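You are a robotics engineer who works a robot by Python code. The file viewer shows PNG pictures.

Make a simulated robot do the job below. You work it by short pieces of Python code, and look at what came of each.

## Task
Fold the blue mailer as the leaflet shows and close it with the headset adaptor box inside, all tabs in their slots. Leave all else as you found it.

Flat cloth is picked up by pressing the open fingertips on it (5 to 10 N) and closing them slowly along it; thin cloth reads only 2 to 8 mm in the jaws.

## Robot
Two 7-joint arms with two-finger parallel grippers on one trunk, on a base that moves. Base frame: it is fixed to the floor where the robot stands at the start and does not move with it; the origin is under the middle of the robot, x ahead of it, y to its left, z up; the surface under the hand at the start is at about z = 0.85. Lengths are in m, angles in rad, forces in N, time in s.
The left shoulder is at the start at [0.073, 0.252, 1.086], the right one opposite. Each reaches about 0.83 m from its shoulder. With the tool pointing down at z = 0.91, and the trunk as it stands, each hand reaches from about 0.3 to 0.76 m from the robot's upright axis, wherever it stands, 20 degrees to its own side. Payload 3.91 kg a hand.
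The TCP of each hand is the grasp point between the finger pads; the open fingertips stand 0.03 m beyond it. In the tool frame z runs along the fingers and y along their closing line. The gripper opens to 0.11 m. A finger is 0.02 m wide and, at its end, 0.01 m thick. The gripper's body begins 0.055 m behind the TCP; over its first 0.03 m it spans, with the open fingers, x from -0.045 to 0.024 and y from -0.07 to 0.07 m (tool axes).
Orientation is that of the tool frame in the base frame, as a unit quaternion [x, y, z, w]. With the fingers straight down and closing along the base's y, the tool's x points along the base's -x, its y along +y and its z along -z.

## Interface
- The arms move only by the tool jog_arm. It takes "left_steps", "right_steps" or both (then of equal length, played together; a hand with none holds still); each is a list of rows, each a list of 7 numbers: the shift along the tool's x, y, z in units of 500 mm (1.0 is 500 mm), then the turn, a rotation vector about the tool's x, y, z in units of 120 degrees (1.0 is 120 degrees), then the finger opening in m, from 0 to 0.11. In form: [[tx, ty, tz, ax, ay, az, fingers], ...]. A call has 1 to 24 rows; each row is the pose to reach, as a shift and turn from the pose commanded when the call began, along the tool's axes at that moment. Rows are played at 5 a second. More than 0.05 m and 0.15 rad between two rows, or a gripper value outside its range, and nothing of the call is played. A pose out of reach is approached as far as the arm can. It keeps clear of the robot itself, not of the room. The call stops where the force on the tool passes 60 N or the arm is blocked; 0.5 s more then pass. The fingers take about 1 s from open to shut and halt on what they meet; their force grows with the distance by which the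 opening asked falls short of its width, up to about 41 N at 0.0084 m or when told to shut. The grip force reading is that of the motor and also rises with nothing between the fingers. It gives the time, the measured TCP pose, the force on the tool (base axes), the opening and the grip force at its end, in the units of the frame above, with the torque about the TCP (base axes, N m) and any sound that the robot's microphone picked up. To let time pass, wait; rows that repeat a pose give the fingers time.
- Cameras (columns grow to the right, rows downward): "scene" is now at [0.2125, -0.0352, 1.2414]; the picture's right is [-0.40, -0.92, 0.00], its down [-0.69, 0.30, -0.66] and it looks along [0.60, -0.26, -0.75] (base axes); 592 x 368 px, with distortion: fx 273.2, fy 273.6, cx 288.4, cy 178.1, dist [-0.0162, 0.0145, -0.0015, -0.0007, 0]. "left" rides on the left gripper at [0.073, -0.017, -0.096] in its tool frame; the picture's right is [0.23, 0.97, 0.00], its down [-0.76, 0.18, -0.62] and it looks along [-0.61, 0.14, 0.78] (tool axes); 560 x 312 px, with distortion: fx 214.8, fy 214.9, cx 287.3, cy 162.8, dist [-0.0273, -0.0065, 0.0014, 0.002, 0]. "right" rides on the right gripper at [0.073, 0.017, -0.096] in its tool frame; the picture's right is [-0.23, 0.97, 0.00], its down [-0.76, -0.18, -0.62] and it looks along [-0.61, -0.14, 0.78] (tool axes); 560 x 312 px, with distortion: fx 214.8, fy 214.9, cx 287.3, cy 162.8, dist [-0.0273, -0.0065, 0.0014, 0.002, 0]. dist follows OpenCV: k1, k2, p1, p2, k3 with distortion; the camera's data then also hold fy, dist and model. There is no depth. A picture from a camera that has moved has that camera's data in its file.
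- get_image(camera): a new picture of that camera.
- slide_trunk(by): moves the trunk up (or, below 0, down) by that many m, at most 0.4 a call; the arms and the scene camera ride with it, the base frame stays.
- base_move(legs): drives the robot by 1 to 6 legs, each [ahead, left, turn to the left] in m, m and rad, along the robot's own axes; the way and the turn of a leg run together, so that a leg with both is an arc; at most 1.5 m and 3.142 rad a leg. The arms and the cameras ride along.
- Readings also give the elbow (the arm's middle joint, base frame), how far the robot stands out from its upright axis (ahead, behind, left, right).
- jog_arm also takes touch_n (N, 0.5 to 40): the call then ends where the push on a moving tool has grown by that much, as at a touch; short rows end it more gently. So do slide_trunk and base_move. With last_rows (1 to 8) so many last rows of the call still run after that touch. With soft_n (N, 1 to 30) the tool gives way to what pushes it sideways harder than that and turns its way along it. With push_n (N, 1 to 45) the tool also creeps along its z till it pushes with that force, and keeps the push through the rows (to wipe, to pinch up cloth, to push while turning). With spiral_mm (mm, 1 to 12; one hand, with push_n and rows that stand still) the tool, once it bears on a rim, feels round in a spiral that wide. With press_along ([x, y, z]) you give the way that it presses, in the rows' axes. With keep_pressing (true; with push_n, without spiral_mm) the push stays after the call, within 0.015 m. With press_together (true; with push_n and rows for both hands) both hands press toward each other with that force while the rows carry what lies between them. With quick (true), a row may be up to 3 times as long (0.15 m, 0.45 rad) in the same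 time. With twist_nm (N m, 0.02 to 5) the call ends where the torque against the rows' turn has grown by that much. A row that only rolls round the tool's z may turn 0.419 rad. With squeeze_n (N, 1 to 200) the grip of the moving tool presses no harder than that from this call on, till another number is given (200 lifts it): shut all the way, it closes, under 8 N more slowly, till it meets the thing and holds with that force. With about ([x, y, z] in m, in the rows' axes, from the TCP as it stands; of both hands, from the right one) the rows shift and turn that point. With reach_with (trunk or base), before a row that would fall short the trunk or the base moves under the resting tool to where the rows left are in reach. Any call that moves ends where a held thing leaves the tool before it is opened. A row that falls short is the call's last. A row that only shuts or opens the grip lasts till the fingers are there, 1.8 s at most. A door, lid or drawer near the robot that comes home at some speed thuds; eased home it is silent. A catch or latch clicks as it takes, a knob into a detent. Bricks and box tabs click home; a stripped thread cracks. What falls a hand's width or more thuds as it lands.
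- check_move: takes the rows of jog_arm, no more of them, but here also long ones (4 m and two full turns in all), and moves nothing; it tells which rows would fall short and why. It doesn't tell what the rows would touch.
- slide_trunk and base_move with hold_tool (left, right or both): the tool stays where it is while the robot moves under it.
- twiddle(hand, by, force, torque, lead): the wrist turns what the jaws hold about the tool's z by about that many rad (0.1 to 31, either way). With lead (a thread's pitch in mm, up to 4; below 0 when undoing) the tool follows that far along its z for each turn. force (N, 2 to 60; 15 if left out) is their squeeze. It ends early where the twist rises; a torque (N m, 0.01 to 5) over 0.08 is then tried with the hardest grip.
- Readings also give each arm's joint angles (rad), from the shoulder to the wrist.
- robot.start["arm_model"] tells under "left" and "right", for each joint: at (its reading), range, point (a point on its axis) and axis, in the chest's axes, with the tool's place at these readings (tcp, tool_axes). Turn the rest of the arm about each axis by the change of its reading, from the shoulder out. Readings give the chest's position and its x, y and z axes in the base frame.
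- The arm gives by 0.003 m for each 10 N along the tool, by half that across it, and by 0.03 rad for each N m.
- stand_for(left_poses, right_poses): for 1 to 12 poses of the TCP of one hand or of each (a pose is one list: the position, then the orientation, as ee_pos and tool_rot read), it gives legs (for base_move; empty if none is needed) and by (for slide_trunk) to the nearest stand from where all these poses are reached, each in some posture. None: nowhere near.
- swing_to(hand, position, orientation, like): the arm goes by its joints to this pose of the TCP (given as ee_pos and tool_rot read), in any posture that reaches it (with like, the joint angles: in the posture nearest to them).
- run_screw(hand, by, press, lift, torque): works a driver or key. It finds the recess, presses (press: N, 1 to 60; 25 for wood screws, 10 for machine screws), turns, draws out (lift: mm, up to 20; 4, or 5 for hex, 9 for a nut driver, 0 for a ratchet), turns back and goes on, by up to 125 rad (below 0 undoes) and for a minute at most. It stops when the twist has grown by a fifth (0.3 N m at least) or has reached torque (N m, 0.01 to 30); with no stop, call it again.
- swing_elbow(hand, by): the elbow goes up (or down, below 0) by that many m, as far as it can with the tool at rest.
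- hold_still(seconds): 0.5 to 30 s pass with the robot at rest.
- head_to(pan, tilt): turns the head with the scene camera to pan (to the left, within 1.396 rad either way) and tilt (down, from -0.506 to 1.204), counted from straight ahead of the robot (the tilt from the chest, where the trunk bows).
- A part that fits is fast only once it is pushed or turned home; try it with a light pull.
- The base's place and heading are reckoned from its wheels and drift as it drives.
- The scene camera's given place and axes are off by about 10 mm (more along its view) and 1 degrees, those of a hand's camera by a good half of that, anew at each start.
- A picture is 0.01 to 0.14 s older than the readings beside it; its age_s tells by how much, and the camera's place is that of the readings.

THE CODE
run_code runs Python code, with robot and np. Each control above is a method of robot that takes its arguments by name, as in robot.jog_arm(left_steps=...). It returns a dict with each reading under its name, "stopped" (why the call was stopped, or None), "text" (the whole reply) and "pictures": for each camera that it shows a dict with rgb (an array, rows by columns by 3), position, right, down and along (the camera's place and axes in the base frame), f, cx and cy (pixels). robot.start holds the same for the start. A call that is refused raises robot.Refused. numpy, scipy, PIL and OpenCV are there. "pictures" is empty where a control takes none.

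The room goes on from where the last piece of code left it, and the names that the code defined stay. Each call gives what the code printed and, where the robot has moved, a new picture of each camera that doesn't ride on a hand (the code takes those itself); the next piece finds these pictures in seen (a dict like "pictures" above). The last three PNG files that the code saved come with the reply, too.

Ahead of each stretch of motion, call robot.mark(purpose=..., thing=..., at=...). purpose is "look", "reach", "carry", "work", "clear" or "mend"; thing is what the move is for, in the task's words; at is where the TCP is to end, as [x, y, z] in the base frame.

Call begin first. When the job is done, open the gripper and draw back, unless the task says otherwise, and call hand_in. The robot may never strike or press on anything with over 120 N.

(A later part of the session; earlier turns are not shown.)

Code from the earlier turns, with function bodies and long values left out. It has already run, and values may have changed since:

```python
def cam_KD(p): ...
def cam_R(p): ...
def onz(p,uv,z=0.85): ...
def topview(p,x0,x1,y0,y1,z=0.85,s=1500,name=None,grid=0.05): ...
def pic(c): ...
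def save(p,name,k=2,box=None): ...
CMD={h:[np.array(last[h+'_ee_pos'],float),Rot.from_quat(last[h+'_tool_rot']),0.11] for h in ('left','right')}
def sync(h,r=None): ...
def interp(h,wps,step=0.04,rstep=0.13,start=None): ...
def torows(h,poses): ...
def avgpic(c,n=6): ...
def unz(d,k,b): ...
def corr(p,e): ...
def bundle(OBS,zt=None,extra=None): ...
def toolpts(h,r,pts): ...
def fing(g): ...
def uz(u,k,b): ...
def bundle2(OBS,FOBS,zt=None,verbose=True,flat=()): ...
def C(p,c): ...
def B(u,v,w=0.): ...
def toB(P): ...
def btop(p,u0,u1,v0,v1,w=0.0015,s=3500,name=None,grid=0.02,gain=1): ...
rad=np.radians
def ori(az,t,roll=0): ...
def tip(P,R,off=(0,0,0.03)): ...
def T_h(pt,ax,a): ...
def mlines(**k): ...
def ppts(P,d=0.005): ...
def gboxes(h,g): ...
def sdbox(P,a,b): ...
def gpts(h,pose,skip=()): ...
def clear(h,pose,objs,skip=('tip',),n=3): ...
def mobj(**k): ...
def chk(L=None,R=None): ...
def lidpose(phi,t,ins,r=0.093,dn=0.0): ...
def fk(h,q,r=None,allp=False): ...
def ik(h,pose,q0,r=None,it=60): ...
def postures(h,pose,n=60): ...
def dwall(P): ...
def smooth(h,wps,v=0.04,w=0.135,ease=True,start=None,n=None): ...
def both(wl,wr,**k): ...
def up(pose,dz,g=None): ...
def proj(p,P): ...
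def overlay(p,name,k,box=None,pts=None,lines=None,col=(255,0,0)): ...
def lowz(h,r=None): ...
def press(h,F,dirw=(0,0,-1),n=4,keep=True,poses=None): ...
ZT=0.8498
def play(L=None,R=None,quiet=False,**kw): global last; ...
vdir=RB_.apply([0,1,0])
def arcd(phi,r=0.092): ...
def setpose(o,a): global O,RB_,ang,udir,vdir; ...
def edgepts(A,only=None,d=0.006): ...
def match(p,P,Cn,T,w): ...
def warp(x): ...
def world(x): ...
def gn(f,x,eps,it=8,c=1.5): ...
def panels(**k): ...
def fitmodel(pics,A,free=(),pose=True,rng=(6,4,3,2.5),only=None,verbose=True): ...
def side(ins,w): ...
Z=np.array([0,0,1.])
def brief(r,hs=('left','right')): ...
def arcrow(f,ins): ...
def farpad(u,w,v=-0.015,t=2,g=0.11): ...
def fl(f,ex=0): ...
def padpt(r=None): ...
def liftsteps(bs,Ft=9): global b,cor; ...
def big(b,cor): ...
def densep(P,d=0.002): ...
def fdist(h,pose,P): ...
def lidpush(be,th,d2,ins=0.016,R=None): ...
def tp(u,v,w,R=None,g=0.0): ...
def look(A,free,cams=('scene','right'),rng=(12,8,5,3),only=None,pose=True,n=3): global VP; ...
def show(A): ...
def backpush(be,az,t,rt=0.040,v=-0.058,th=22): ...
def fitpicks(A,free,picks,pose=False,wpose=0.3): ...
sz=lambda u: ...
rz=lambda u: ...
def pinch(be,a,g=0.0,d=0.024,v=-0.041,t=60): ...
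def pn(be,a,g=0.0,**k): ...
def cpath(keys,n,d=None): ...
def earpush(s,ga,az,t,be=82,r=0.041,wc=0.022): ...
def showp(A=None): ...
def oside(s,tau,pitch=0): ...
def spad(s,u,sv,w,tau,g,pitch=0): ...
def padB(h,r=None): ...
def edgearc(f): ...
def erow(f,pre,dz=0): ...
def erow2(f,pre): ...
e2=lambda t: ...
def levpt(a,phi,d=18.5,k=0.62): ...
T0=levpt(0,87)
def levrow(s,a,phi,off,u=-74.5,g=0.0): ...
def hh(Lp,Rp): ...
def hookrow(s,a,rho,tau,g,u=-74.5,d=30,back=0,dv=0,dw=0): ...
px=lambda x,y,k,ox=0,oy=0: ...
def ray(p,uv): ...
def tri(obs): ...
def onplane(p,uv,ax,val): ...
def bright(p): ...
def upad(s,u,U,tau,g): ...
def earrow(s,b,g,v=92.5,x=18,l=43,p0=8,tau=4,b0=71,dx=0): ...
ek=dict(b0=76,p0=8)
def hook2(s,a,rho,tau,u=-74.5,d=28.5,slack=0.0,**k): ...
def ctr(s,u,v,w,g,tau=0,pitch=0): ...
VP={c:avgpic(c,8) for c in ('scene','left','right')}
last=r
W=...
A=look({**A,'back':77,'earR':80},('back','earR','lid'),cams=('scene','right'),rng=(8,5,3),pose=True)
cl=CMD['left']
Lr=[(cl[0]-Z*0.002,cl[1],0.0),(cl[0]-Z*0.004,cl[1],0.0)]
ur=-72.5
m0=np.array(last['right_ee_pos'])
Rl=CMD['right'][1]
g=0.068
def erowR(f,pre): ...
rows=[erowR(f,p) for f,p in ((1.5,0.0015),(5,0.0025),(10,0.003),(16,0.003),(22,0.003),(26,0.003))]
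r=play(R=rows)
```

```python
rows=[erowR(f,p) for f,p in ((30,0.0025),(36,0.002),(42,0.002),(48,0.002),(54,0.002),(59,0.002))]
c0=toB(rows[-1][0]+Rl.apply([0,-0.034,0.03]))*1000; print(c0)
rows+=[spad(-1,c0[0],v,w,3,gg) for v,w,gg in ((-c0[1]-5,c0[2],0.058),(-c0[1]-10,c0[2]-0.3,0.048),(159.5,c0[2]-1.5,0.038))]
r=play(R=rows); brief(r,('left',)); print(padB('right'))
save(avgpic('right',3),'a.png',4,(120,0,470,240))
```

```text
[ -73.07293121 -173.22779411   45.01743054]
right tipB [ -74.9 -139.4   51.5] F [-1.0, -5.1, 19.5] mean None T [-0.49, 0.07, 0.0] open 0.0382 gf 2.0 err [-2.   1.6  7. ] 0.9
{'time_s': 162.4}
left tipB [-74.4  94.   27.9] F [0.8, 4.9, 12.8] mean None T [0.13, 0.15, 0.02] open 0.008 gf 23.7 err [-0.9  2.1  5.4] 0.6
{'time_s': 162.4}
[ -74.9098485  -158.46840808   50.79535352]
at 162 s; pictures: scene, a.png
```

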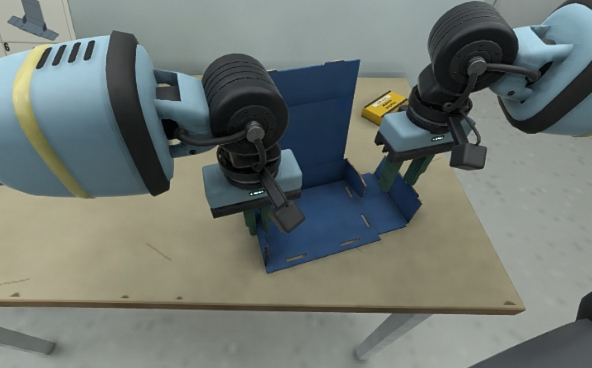

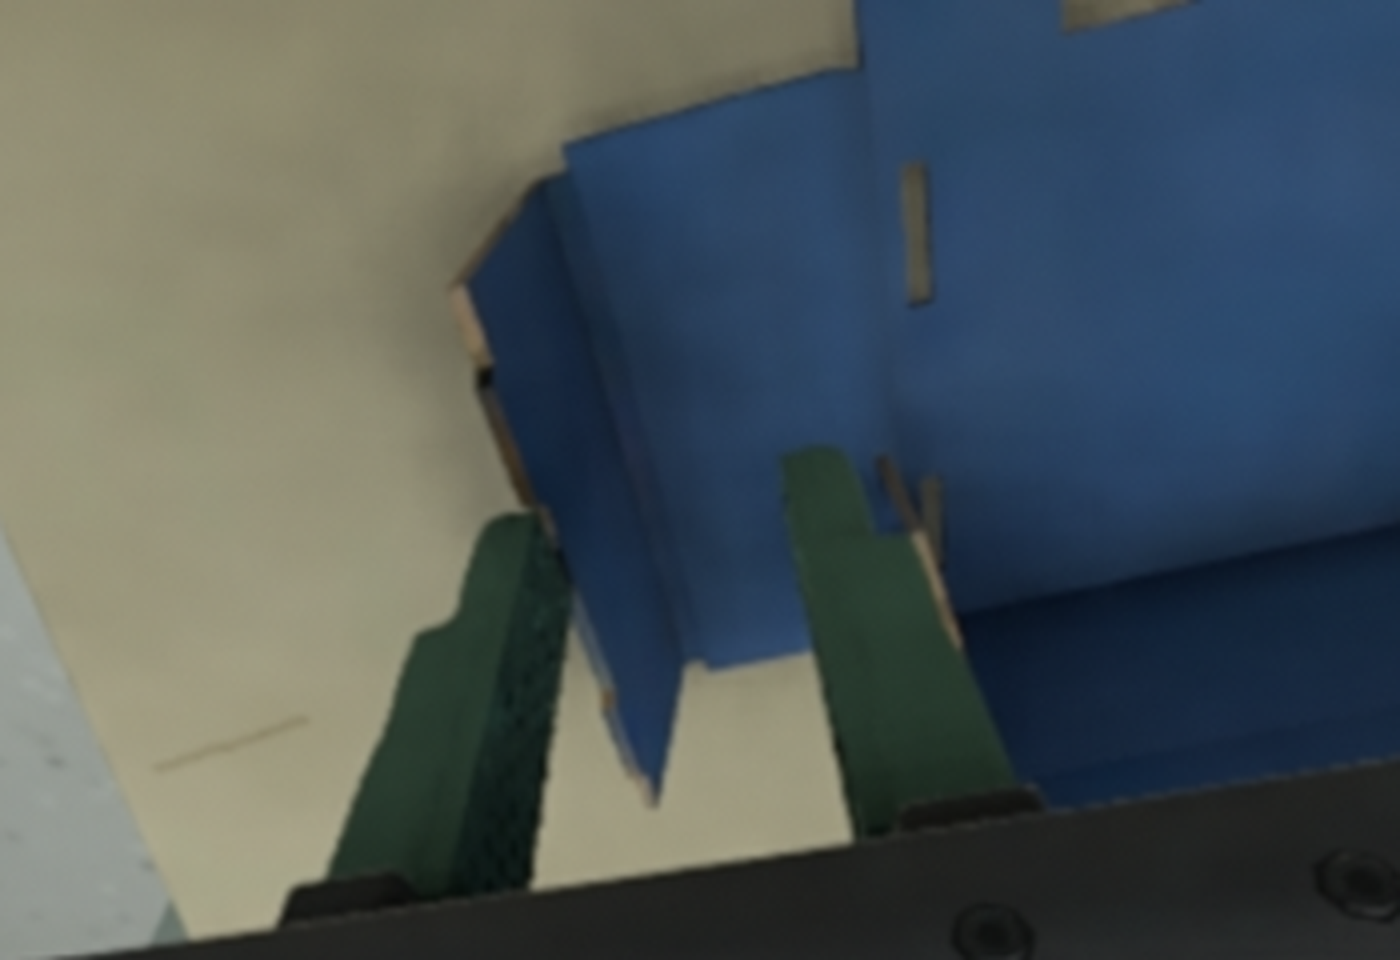

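```python
ur=-71
W=[spad(-1,ur,170,52,6,0.045),spad(-1,ur,190,46,12,0.055),spad(-1,ur,206,32,18,0.06),spad(-1,ur,207,12,20,0.06)]
rows=smooth('right',W,v=0.022)
robot.mark(purpose='mend',thing='blue mailer: right side flap',at=rows[-1][0].tolist())
r=play(R=rows); print(padB('right'))
A=look({**A,'sR':10,'iR':22},('iR','wR'),cams=('scene','right'),rng=(12,8,5,3),pose=True); save(VP['right'],'c.png',3)
```

```text
right tipB [ -69.2 -174.8   21.7] F [-0.5, -0.1, -0.1] mean None T [0.01, -0.02, 0.02] open 0.0592 gf 0.1 err [ 1.8  4.  -0.6] 0.0
{'time_s': 163.8}
[ -69.19903123 -202.63271911   11.57442141]
fit d(mm,mm,deg) [-0.4   2.47 -0.66] {'iR': 27.1, 'wR': 0.6} n [132, 48] rms 1.0 O [ 0.5082 -0.1472  0.8498] -1.95
at 164 s; pictures: scene, a.png, b.png, c.png
```

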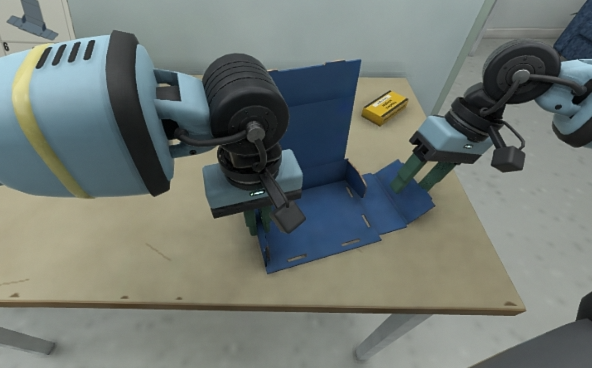

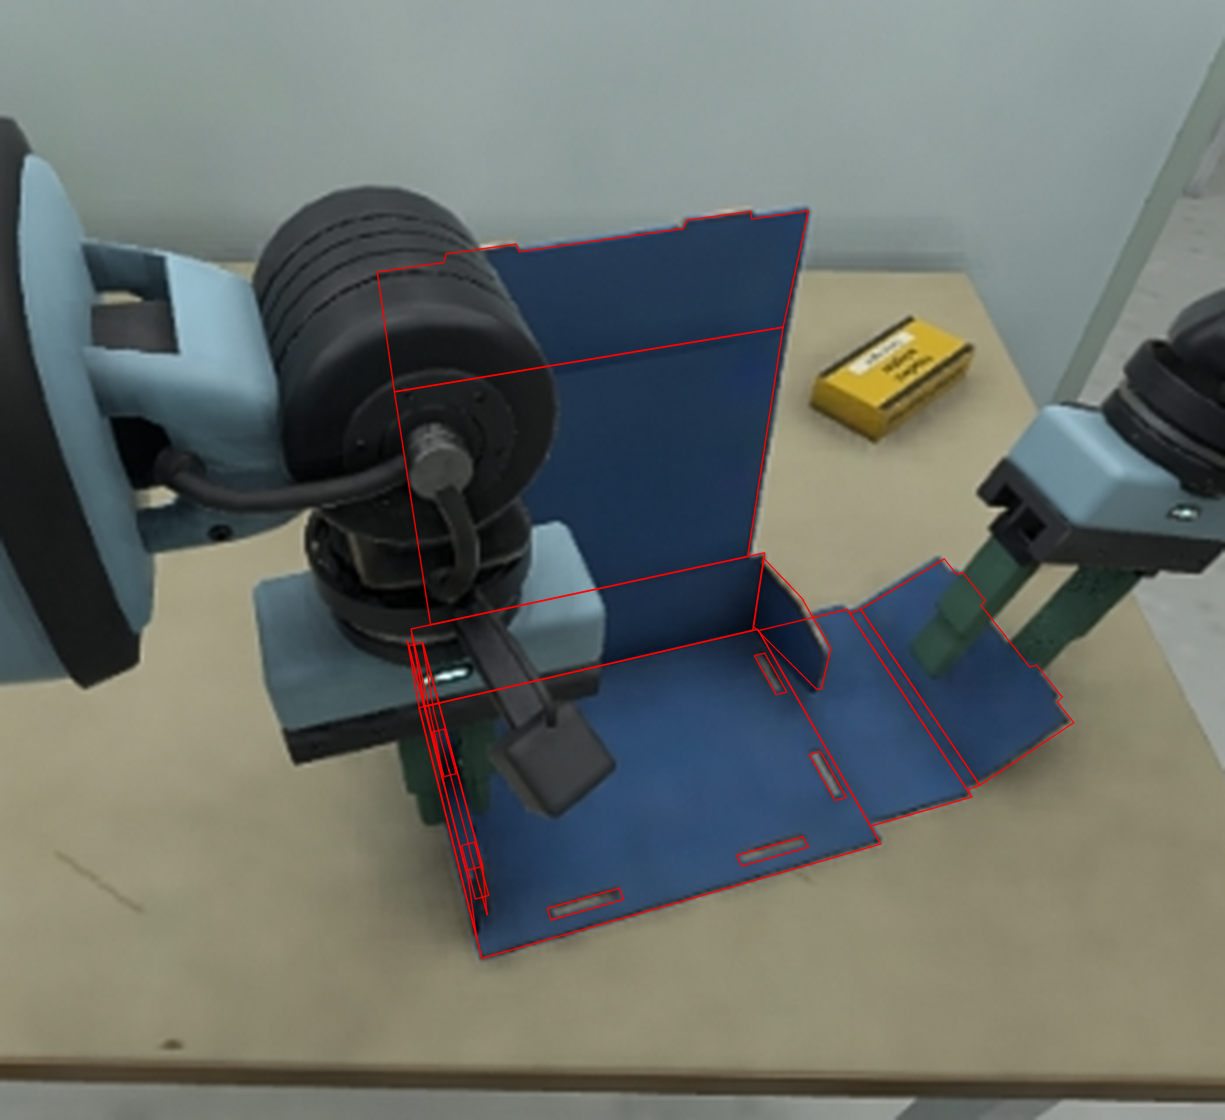

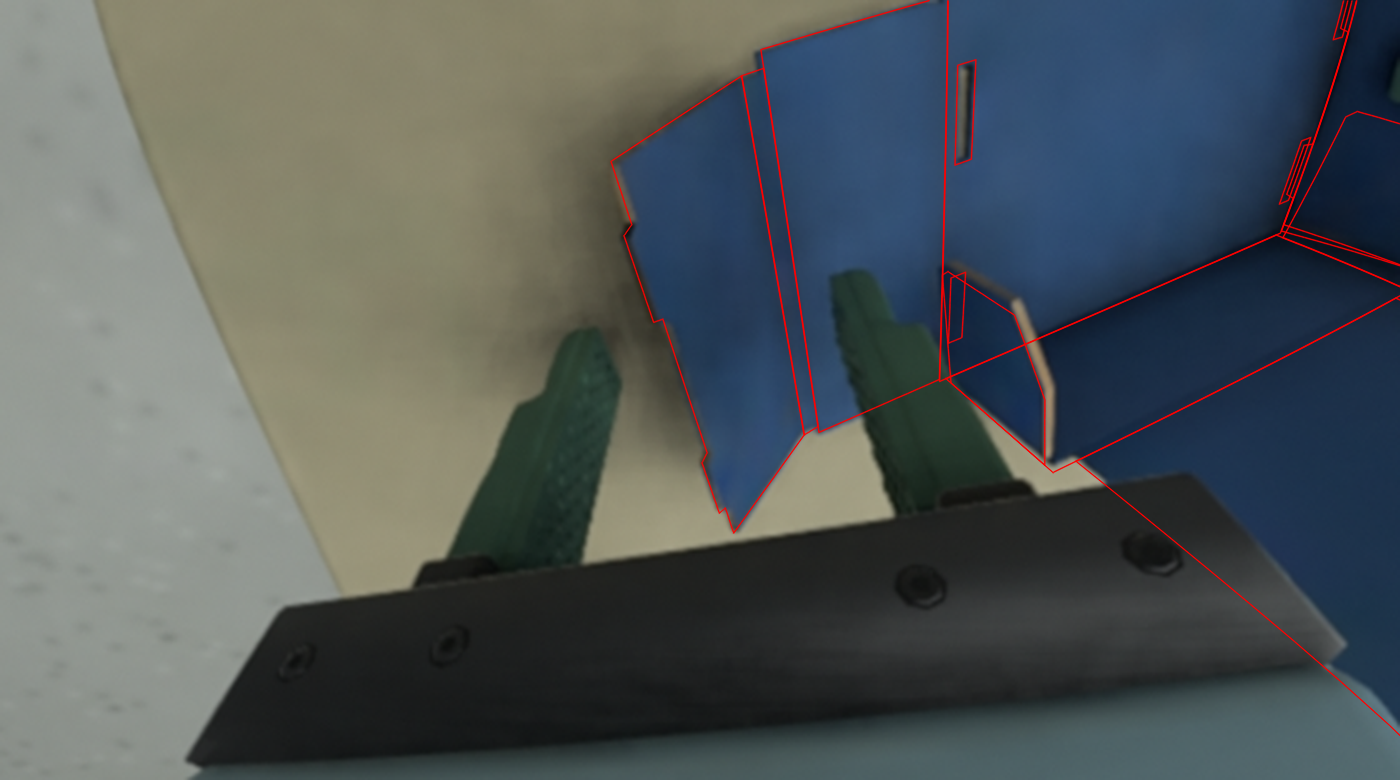

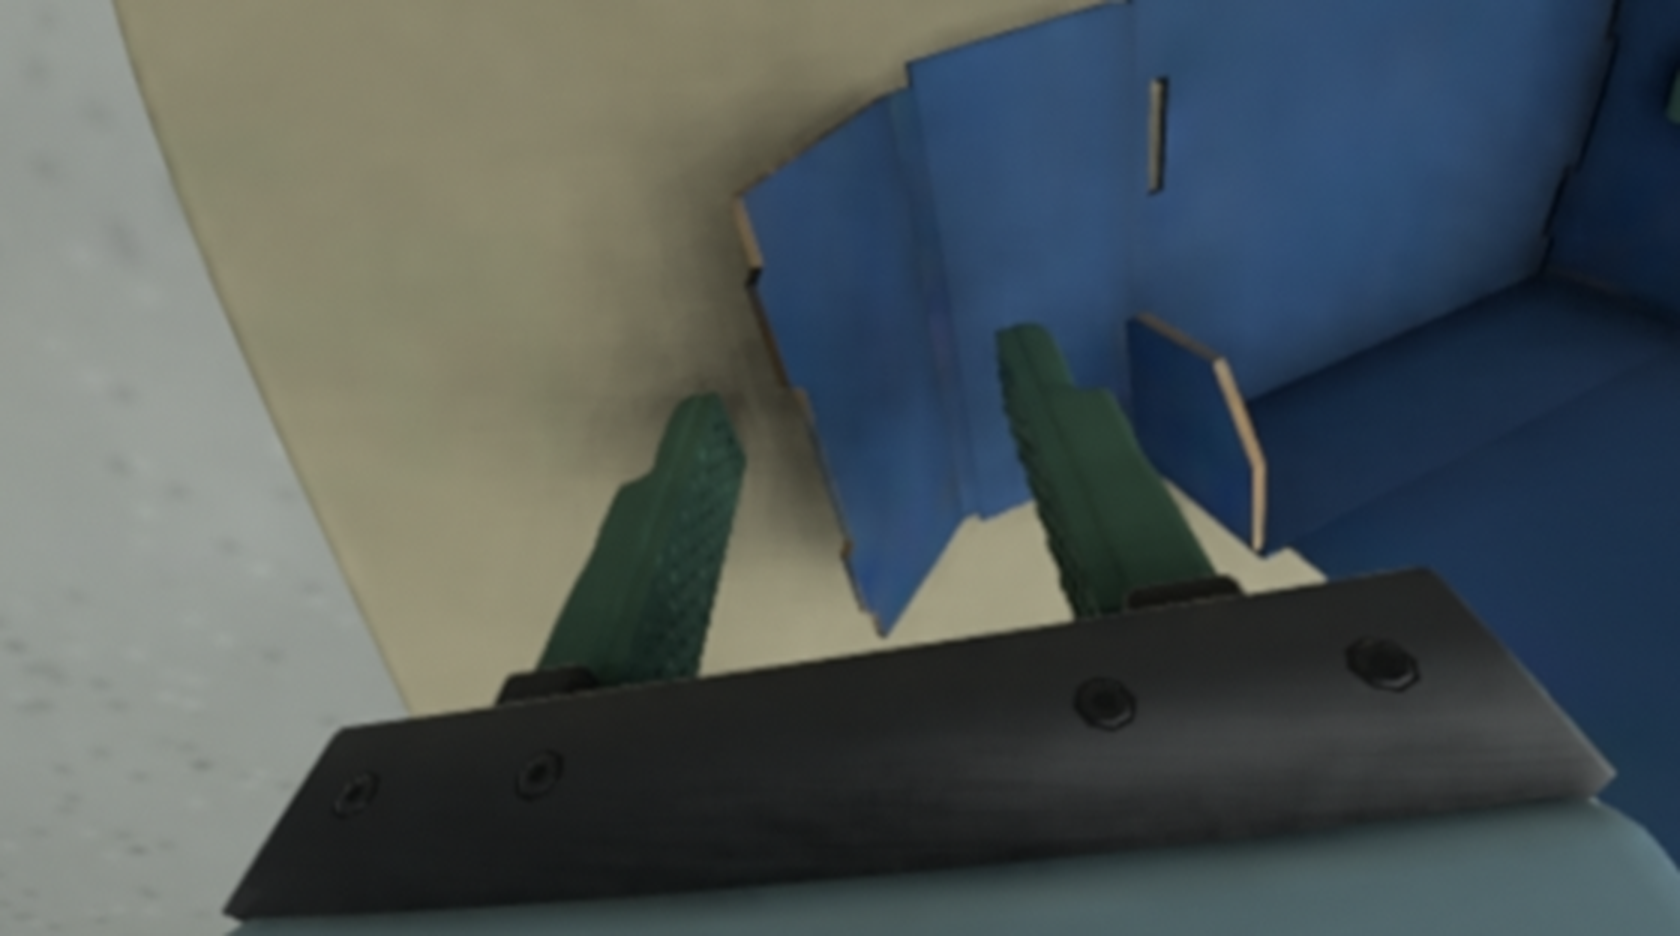

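```python
sync('right'); ur=-72
W=[spad(-1,ur,190,14,18,0.056),spad(-1,ur,176,19,13,0.048),spad(-1,ur,163,23,7,0.034),spad(-1,ur,157,23,4,0.018),spad(-1,ur,155,23,3,0.009)]
rows=smooth('right',W,v=0.014)
robot.mark(purpose='work',thing='blue mailer: right side wall',at=rows[-1][0].tolist())
r=play(R=rows); print(padB('right'))
save(avgpic('right',3),'a.png',4,(120,0,470,240))
F=np.array(r['right_wrist_force'])
if not r['stopped'] and -9<F[1]<-0.8 and abs(F[2])<9:
    offR=np.array([151.0,23.5])-T0
    r=play(R=[levrow(-1,0,87,offR,u=ur)]*3)
    if r['right_opening']<0.004 and np.linalg.norm(r['right_wrist_force'])<14:
        robot.mark(purpose='work',thing='blue mailer: right side wall',at=levrow(-1,94,102,offR,u=ur)[0].tolist())
        print('clear',hh(tuple(CMD['left']),levrow(-1,94,100,offR,u=ur)))
        r=play(R=[levrow(-1,a,87+13*a/94,offR-1.0*e2(a)*min(1,a/15),u=ur) for a in (4,11,19,27,35,43,50)]); brief(r,('left',))
        save(avgpic('right',3),'b.png',4,(120,0,470,240))
```

```text
right tipB [ -74.1 -152.1   23.7] F [-1.2, -1.5, 0.5] mean None T [-0.05, 0.03, -0.01] open 0.0082 gf 0.3 err [-2.2 -1.6  0.5] 0.4
{'time_s': 165.1}
[ -74.09231637 -156.2178972    23.52732651]
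right tipB [ -74.3 -153.4   23.9] F [-0.7, -3.5, 0.7] mean [0.36, -3.67, 0.95] T [-0.11, -0.36, 0.06] open 0.0024 gf 41.5 err [-2.5 -2.1  0.4] 0.6
{'time_s': 166.3}
clear 11.026525396385004
right tipB [ -75.3 -129.    64.2] F [0.2, -3.1, 1.8] mean None T [-0.15, -0.04, 0.04] open 0.0024 gf 41.1 err [-3.5 -2.  -0.6] 0.6
{'time_s': 168.2}
left tipB [-75.   89.4  28.6] F [0.0, 4.3, 12.6] mean None T [0.11, 0.05, -0.11] open 0.008 gf 23.5 err [-0.9  0.9  6.1] 0.7
{'time_s': 168.2}
at 168 s; pictures: scene, a.png, b.png
```

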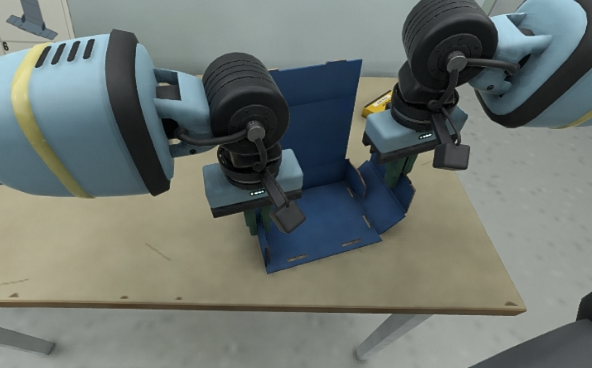

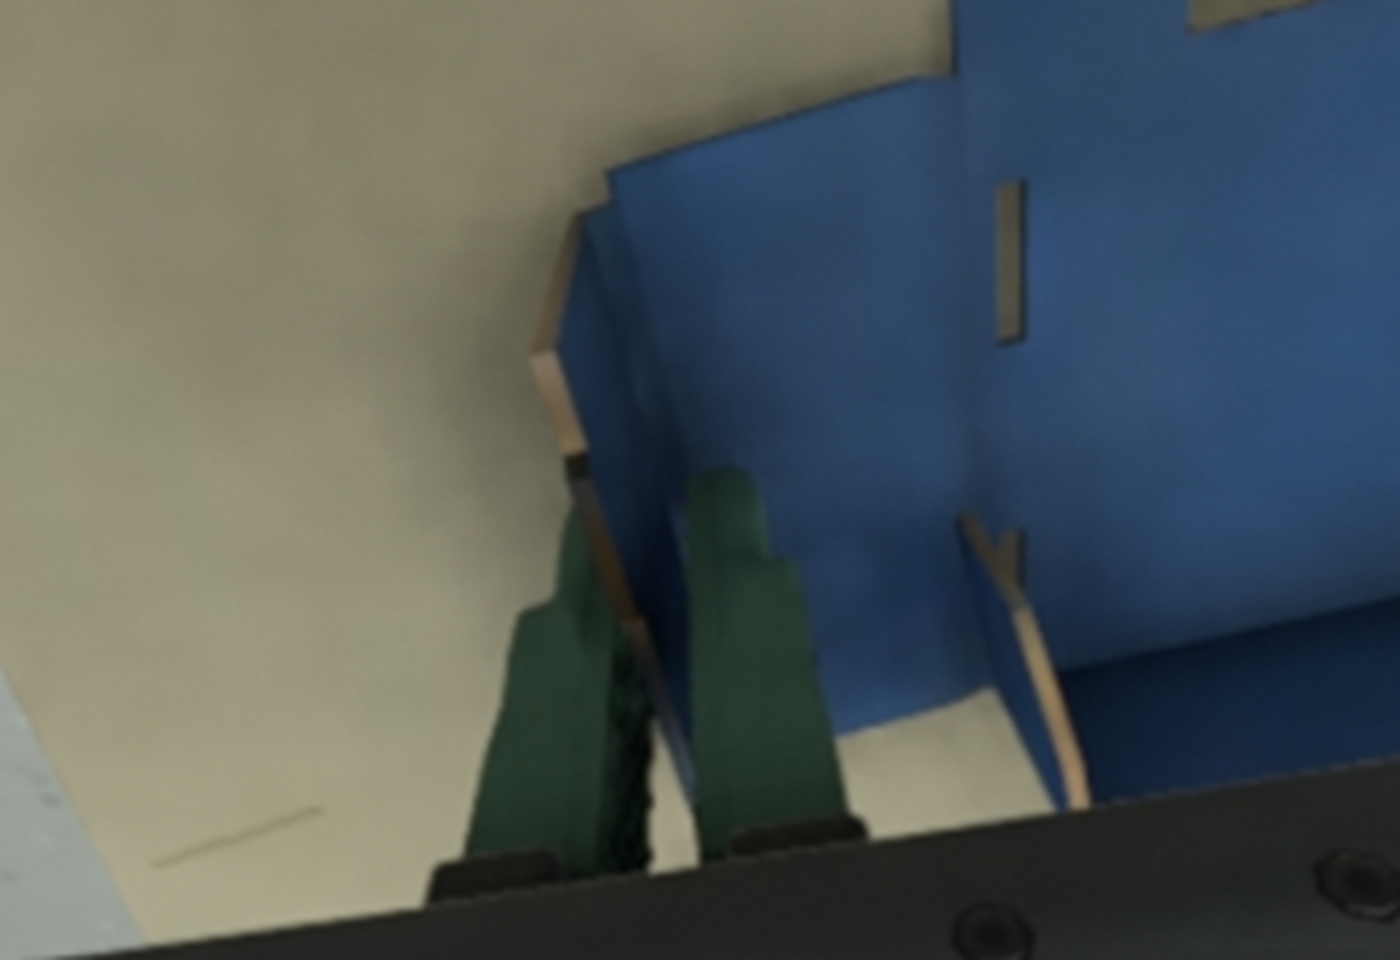

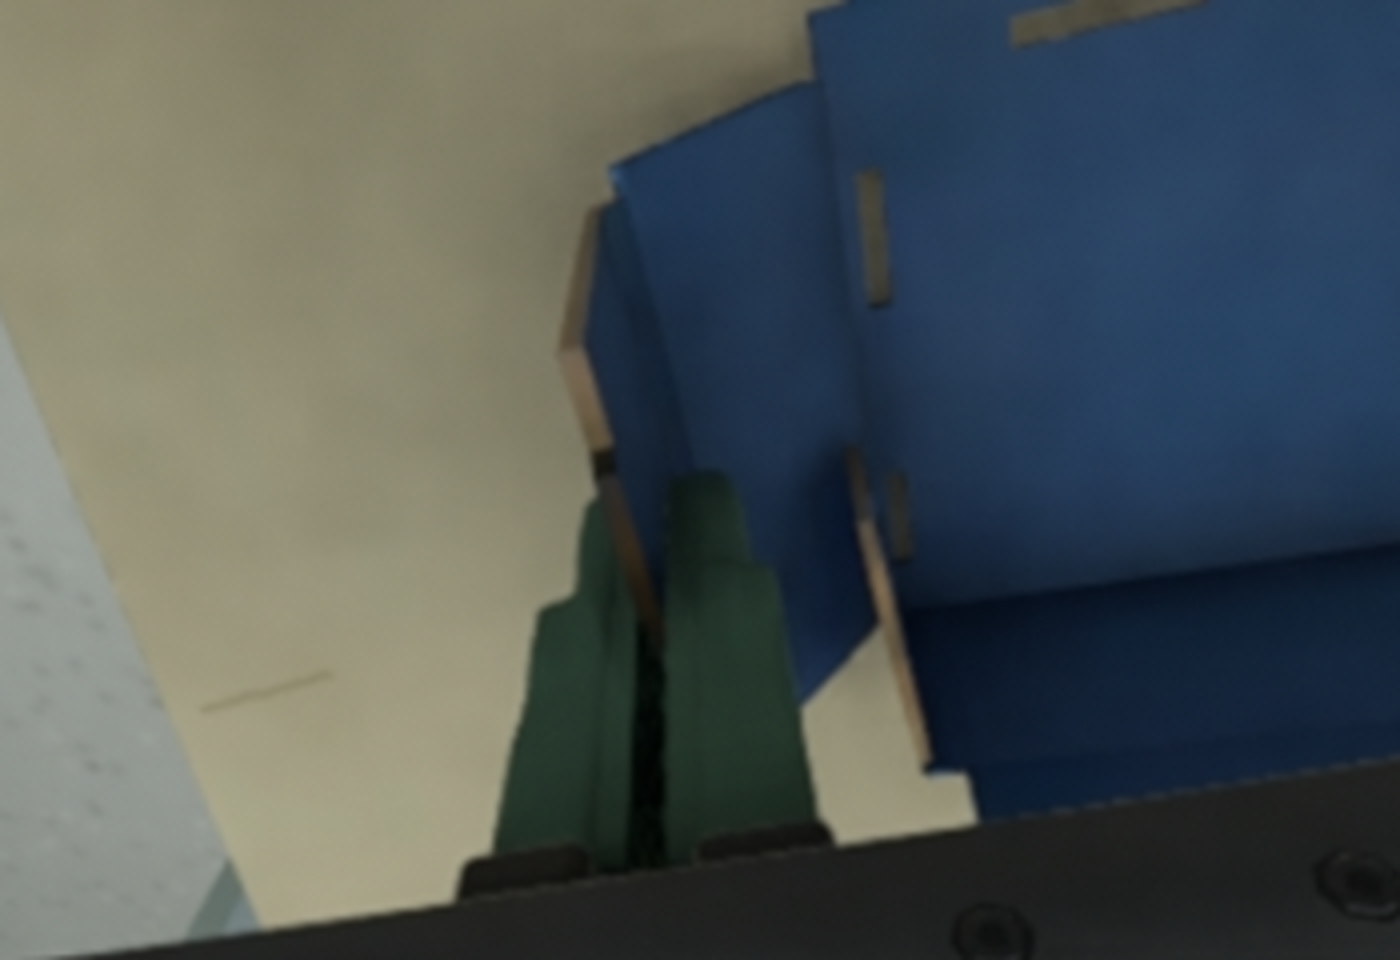

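```python
rows=[levrow(-1,a,94+2*(a-50)/42,offR-1.0*e2(a)+np.array([-1.5*(a-50)/42,0]),u=ur) for a in (56,64,72,80,87,92)]
print('clear',hh(tuple(CMD['left']),rows[-1]))
r=play(R=rows); brief(r,('left',))
save(avgpic('right',3),'c.png',4,(120,0,470,240))
if not r['stopped'] and np.linalg.norm(r['right_wrist_force'])<12:
    W=[spad(-1,ur,106,81,-2,0.016),spad(-1,ur,130,86,5,0.034),spad(-1,ur,157,91,14,0.042),spad(-1,ur,186,93,24,0.042),spad(-1,ur,207,81,30,0.042)]
    rows=smooth('right',W,v=0.028,w=0.12)
    robot.mark(purpose='reach',thing='blue mailer: right inner wall',at=rows[-1][0].tolist())
    r=play(R=rows)
    VP={c:avgpic(c,3) for c in ('scene','right')}
    A=fitmodel([C(VP[c],c) for c in VP],{**A,'wR':42,'sR':14,'iR':24},free=('wR','iR'),rng=(12,8,5,3)); show(A)
```

```text
clear 21.157325915705748
right tipB [-74.  -91.7  77.7] F [-0.4, -5.2, 0.0] mean None T [-0.29, -0.3, 0.02] open 0.0024 gf 40.4 err [-2.1 -4.4  0.5] 0.7
{'time_s': 169.7}
left tipB [-74.5  89.2  29.3] F [0.0, 5.1, 12.5] mean None T [0.08, 0.01, 0.08] open 0.008 gf 23.1 err [-0.4  0.8  6.8] 0.7
{'time_s': 169.7}
right tipB [ -74.3 -192.    89.1] F [-0.1, -0.3, 0.8] mean None T [0.02, 0.0, -0.03] open 0.0417 gf 0.0 err [-2.3 -3.1 -2.4] 0.2
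{'time_s': 171.9}
fit d(mm,mm,deg) [-0.92 -0.83 -0.43] {'wR': 46.3, 'iR': 13.4} n [147, 83] rms 1.29 O [ 0.5072 -0.1481  0.8498] -2.38
at 172 s; pictures: scene, c.png, a.png, b.png
```

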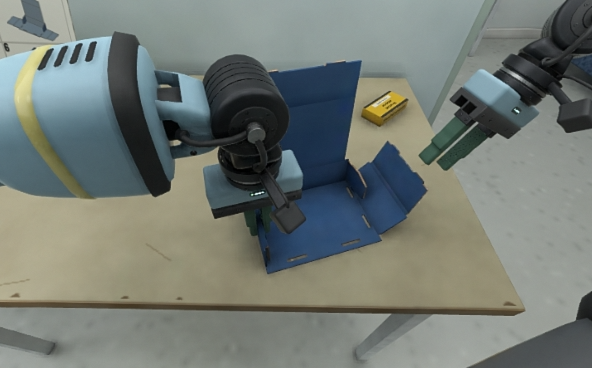

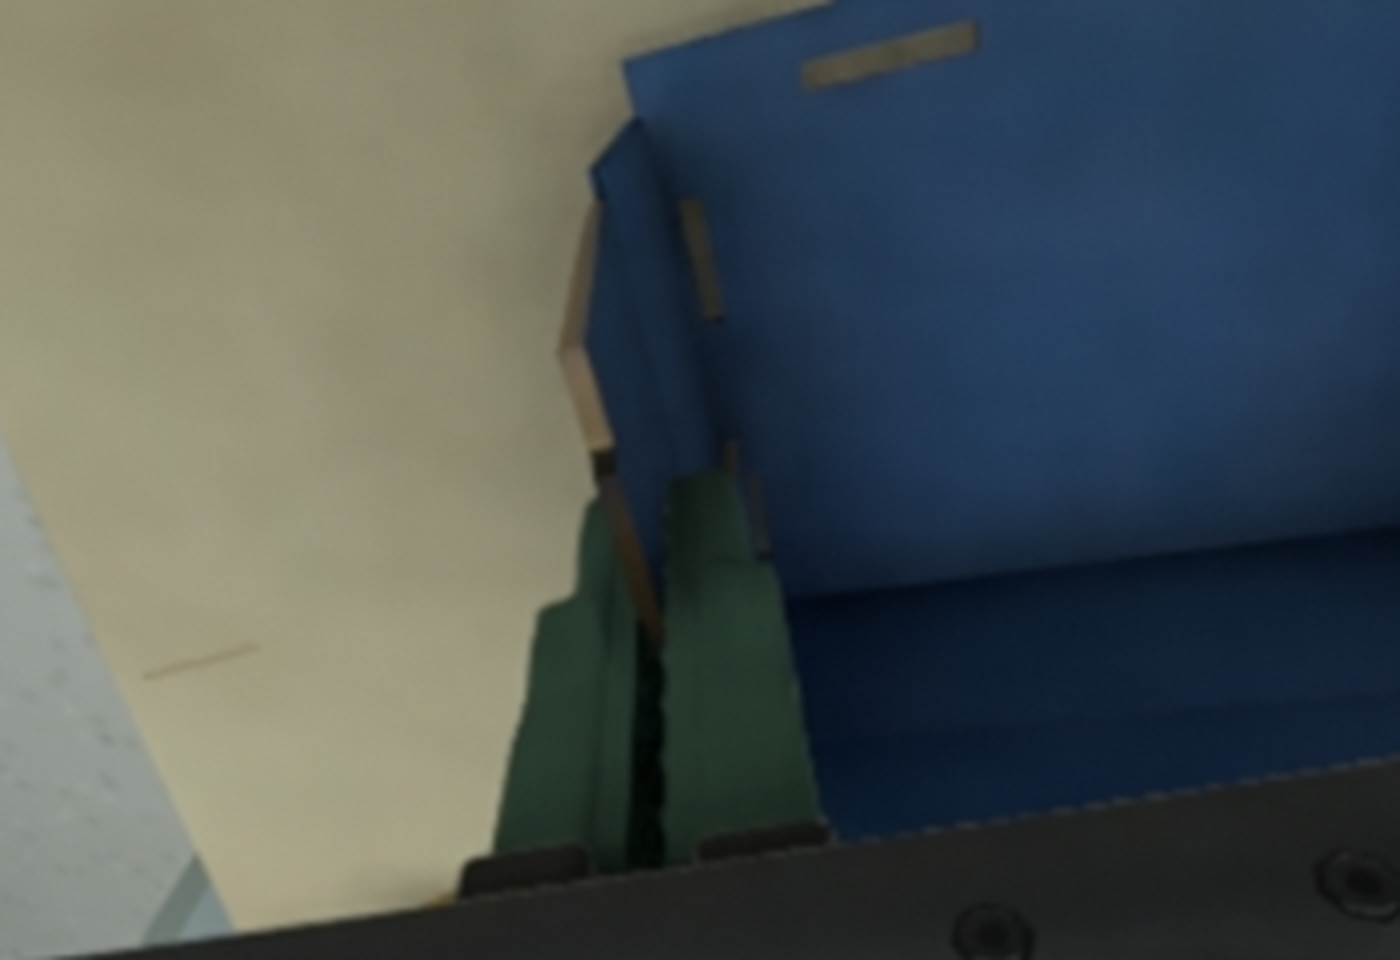

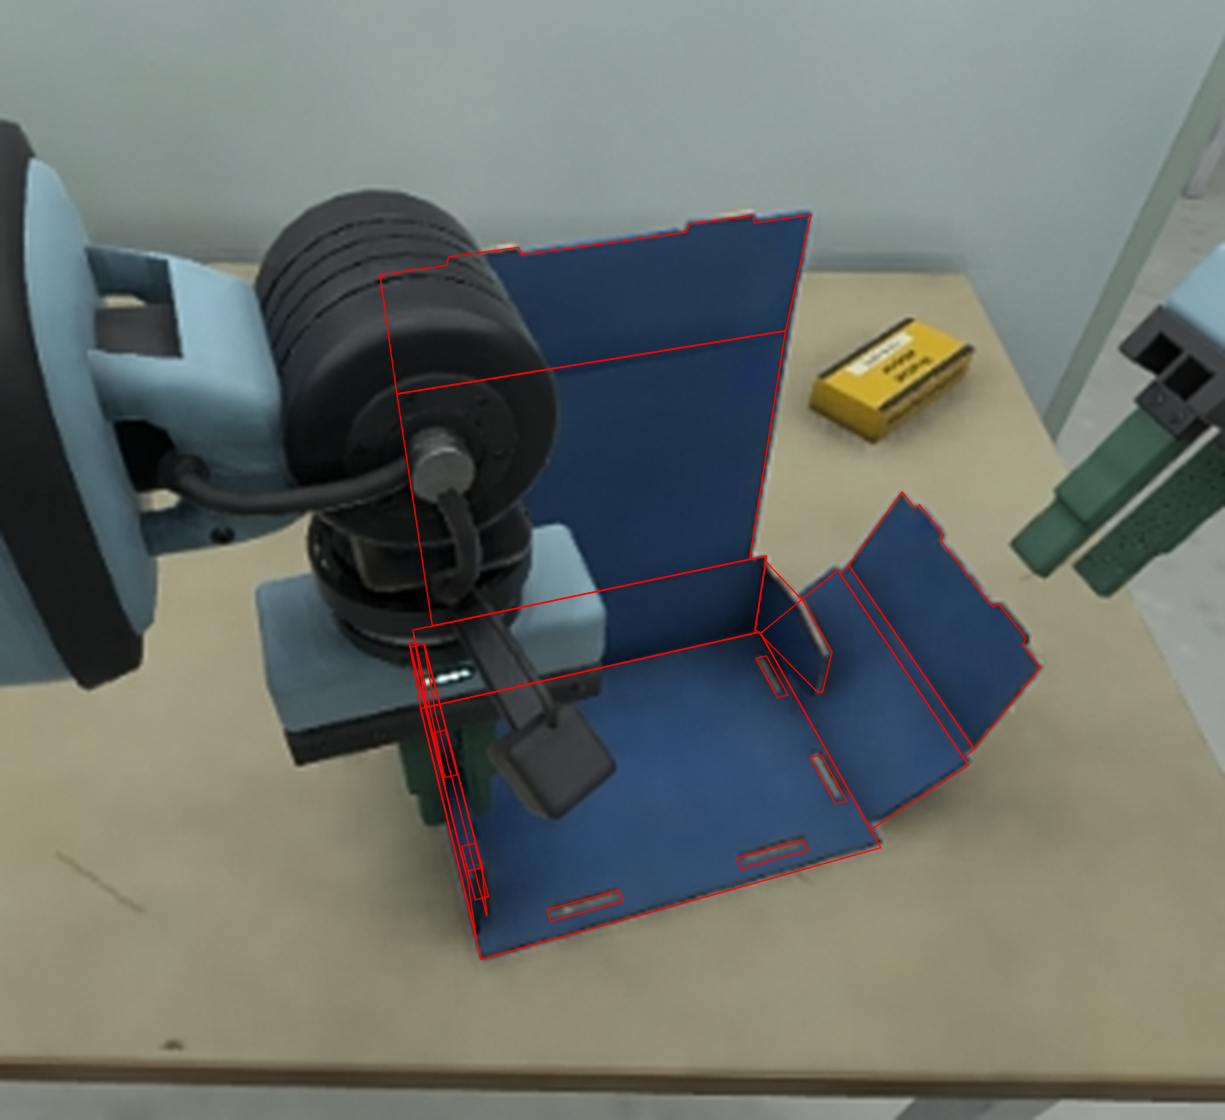

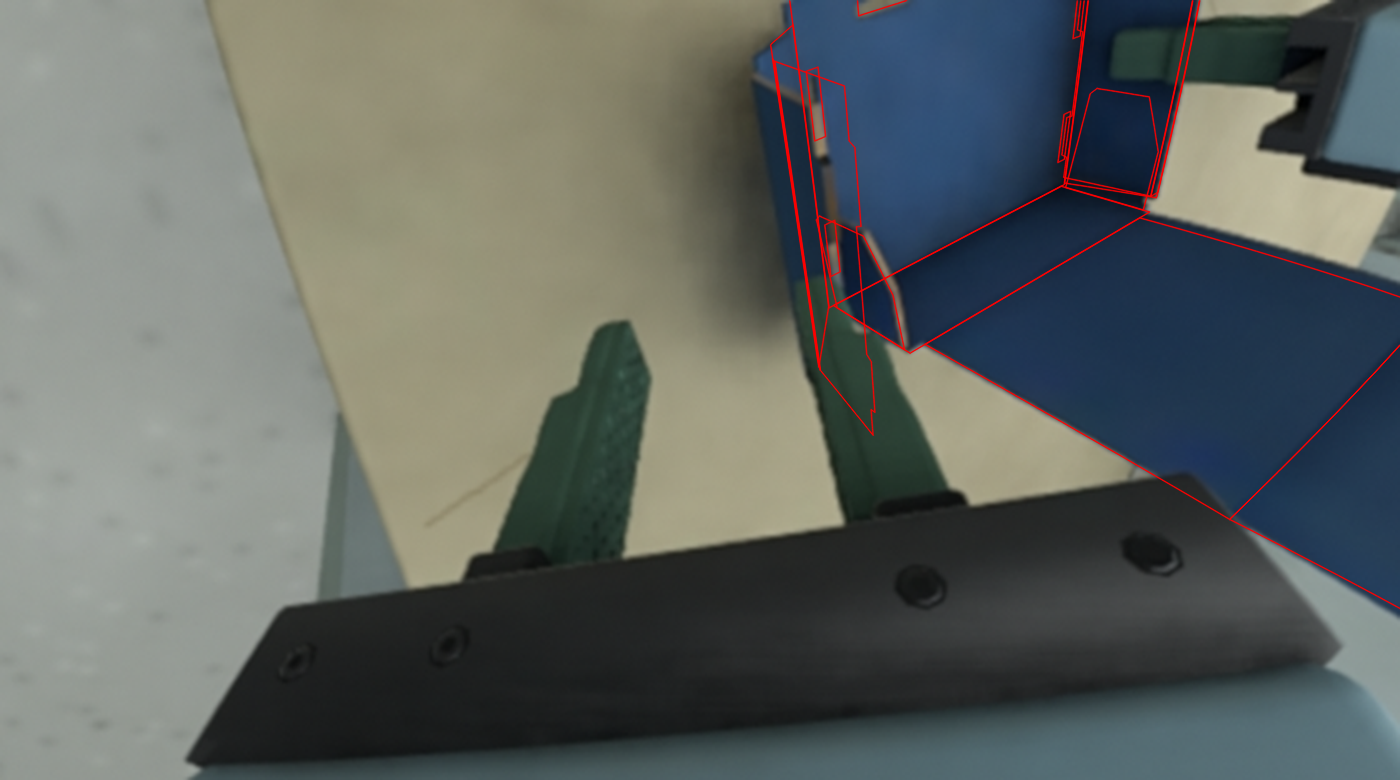

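```python
setpose(np.array([0.5080,-0.1472,ZT]),rad(-2.0))
A=fitmodel([C(VP[c],c) for c in VP],{**A,'wR':40,'sR':8,'iR':24},free=('wR','iR'),rng=(5,4,3)); show(A)
sync('right')
a0,r0=A['wR'],A['sR']+A['iR']
SCH=[(a0,r0,30,42,10),(a0+5,r0+2,30,42,0),(56,40,30,42,0),(68,51,30,42,0),(78,66,29,42,0),(84,85,26,41,0),(86.5,105,21,38.5,0)]
rowsH=[]
for a,rho,tau,gg,bk in SCH:
    p,i=hookrow(-1,a,rho,tau,gg,back=bk,u=ur,dv=1.0); rowsH.append(p); print(round(a),round(rho),i)
rr=smooth('right',rowsH,v=0.016,w=0.1); print(len(rr), min(hh(tuple(CMD['left']),p) for p in rr[-3:]))
ob={'iR':densep(panels(**A)['iR'])} if True else None
print([clear('right',p,ob,skip=(),n=1)[0][0] for p in rr[:4]])
```

```text
fit d(mm,mm,deg) [-0.8  -0.93 -0.45] {'wR': 47.5, 'iR': 18.4} n [147, 86] rms 1.32 O [ 0.5072 -0.1481  0.8498] -2.45
48 26 [163.   76.1 199.3  55.1  39.8]
53 28 [144.5  83.3 180.9  62.3  30.3]
56 40 [130.7  86.1 167.1  65.1  23.3]
68 51 [103.9  87.2 140.3  66.2  17. ]
78 66 [ 80.2  78.8 116.9  58.4   9. ]
84 85 [ 67.   66.1 103.8  48.2   3.3]
86 105 [63.3 53.7 99.2 39.9  1.3]
11 60.82496916732511
[16, 14, 1, 0]
at 172 s; pictures: a.png, b.png
```

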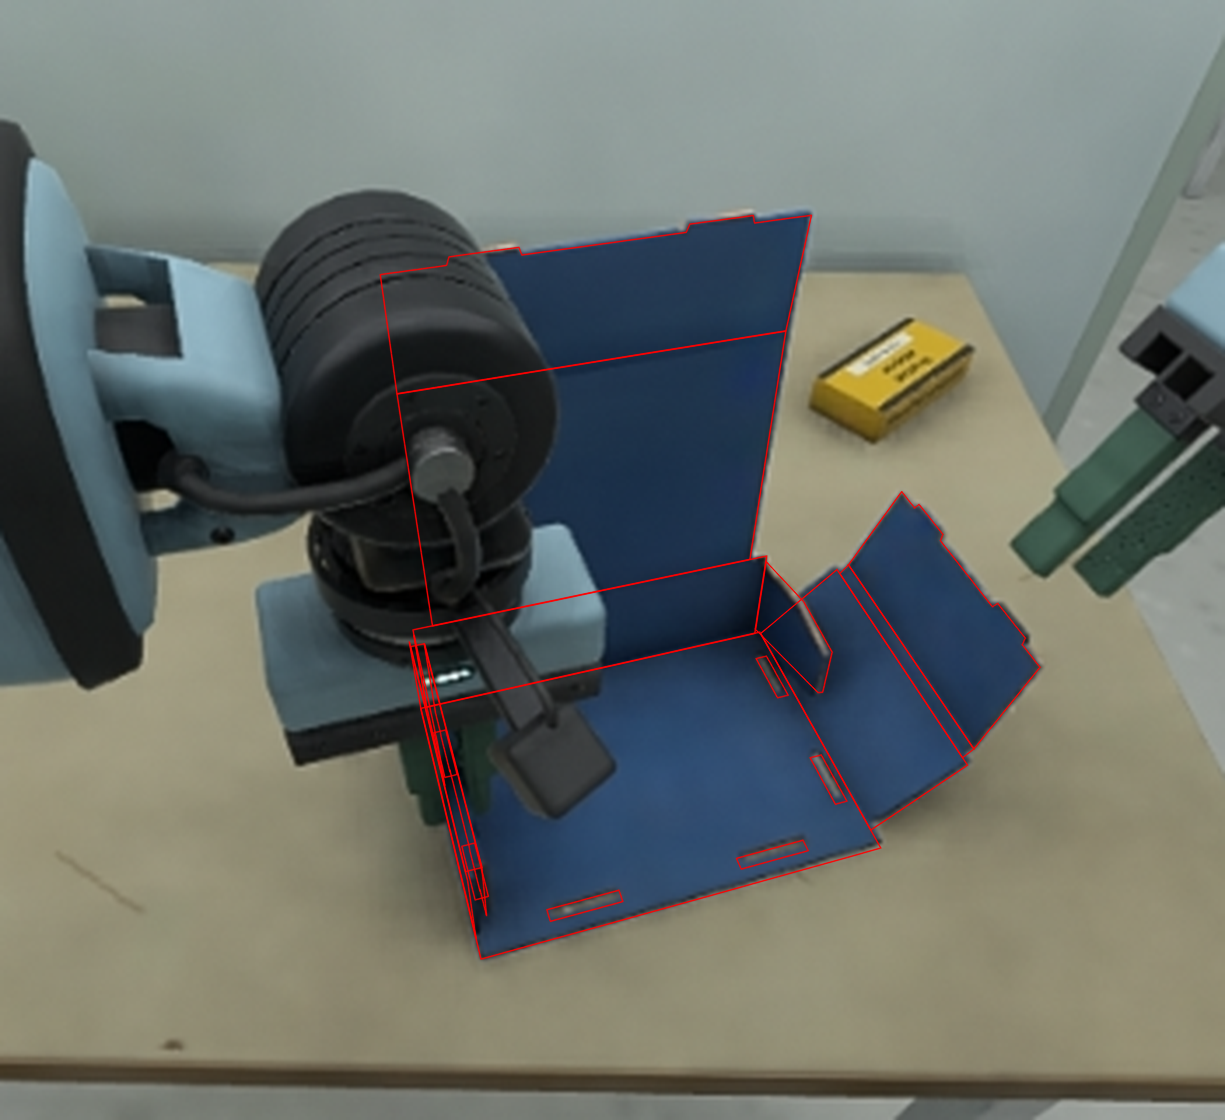

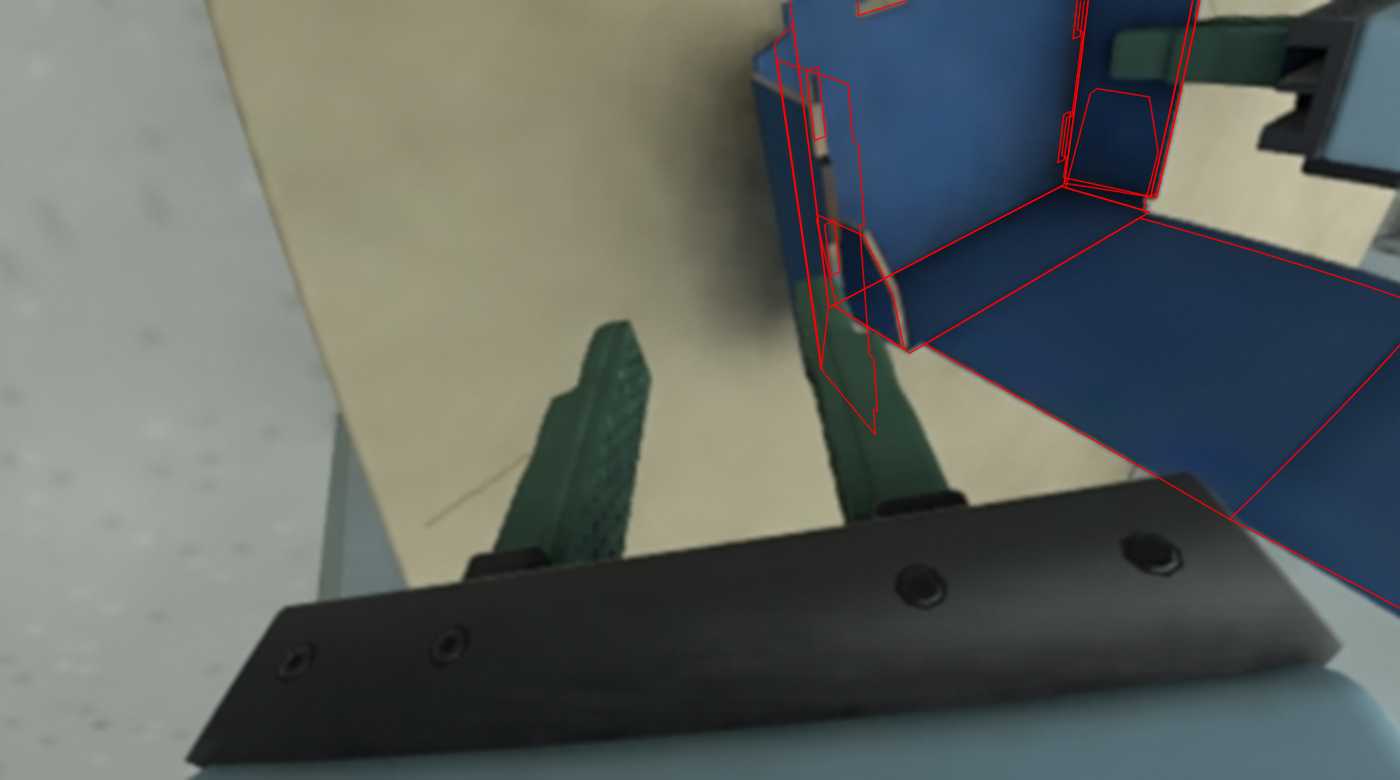

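```python
setpose(np.array([0.5080,-0.1472,ZT]),rad(-2.0))
S,R_=[C(VP[c],c) for c in ('scene','right')]
for nm,a,b,u in (('free',px(1040,665,3.5,130,0),px(812,104,2.5),-119.3),('walltop',px(968,763,3.5,130,0),px(755,55,2.5),-126.5),('root',px(973,748,3.5,130,0),px(755,76,2.5),-122.5),('floor',px(880,843,3.5,130,0),None,-136)):
    print(nm,tri([(S,a),(R_,b)]) if b else '',onplane(S,a,0,u),onplane(R_,b,0,u) if b else onplane(S,a,2,1))
At=fitmodel([R_],{**A,'wR':40,'sR':8,'iR':22},free=('wR','iR'),rng=(4,3,3)); overlay(R_,'a.png',2.5,lines=mlines(**At))
setpose(np.array([0.5080,-0.1472,ZT]),rad(-2.0))
At2=fitmodel([S],{**A,'wR':40,'sR':8,'iR':22},free=('wR','iR','back','lid'),rng=(5,4,3))
save(bright(avgpic('right',8)),'b.png',10,(400,0,500,100))
```

```text
free (array([-117.7, -153.2,   88.2]), [0.9, 0.9]) [-119.3 -149.4   92.8] [-119.3 -155.7   91.1]
walltop (array([-125.7, -133.8,   35.5]), [0.6, 0.6]) [-126.5 -131.7   38.6] [-126.5 -134.9   36.8]
root (array([-120.9, -137.7,   39.4]), [0.3, 0.3]) [-122.5 -135.    43.3] [-122.5 -142.9   47.7]
floor  [-136.   -93.2    3.1] [-135.1  -94.3    1. ]
fit d(mm,mm,deg) [-2.93 -0.79  1.16] {'wR': 39.9, 'iR': 26.6} n [92] rms 1.44 O [ 0.5051 -0.148   0.8498] -0.84
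fit d(mm,mm,deg) [ 0.1  -0.32 -0.13] {'wR': 44.6, 'iR': 21.3, 'back': 88.2, 'lid': -4.2} n [141] rms 0.72 O [ 0.5081 -0.1475  0.8498] -2.13
at 172 s; pictures: a.png, b.png
```

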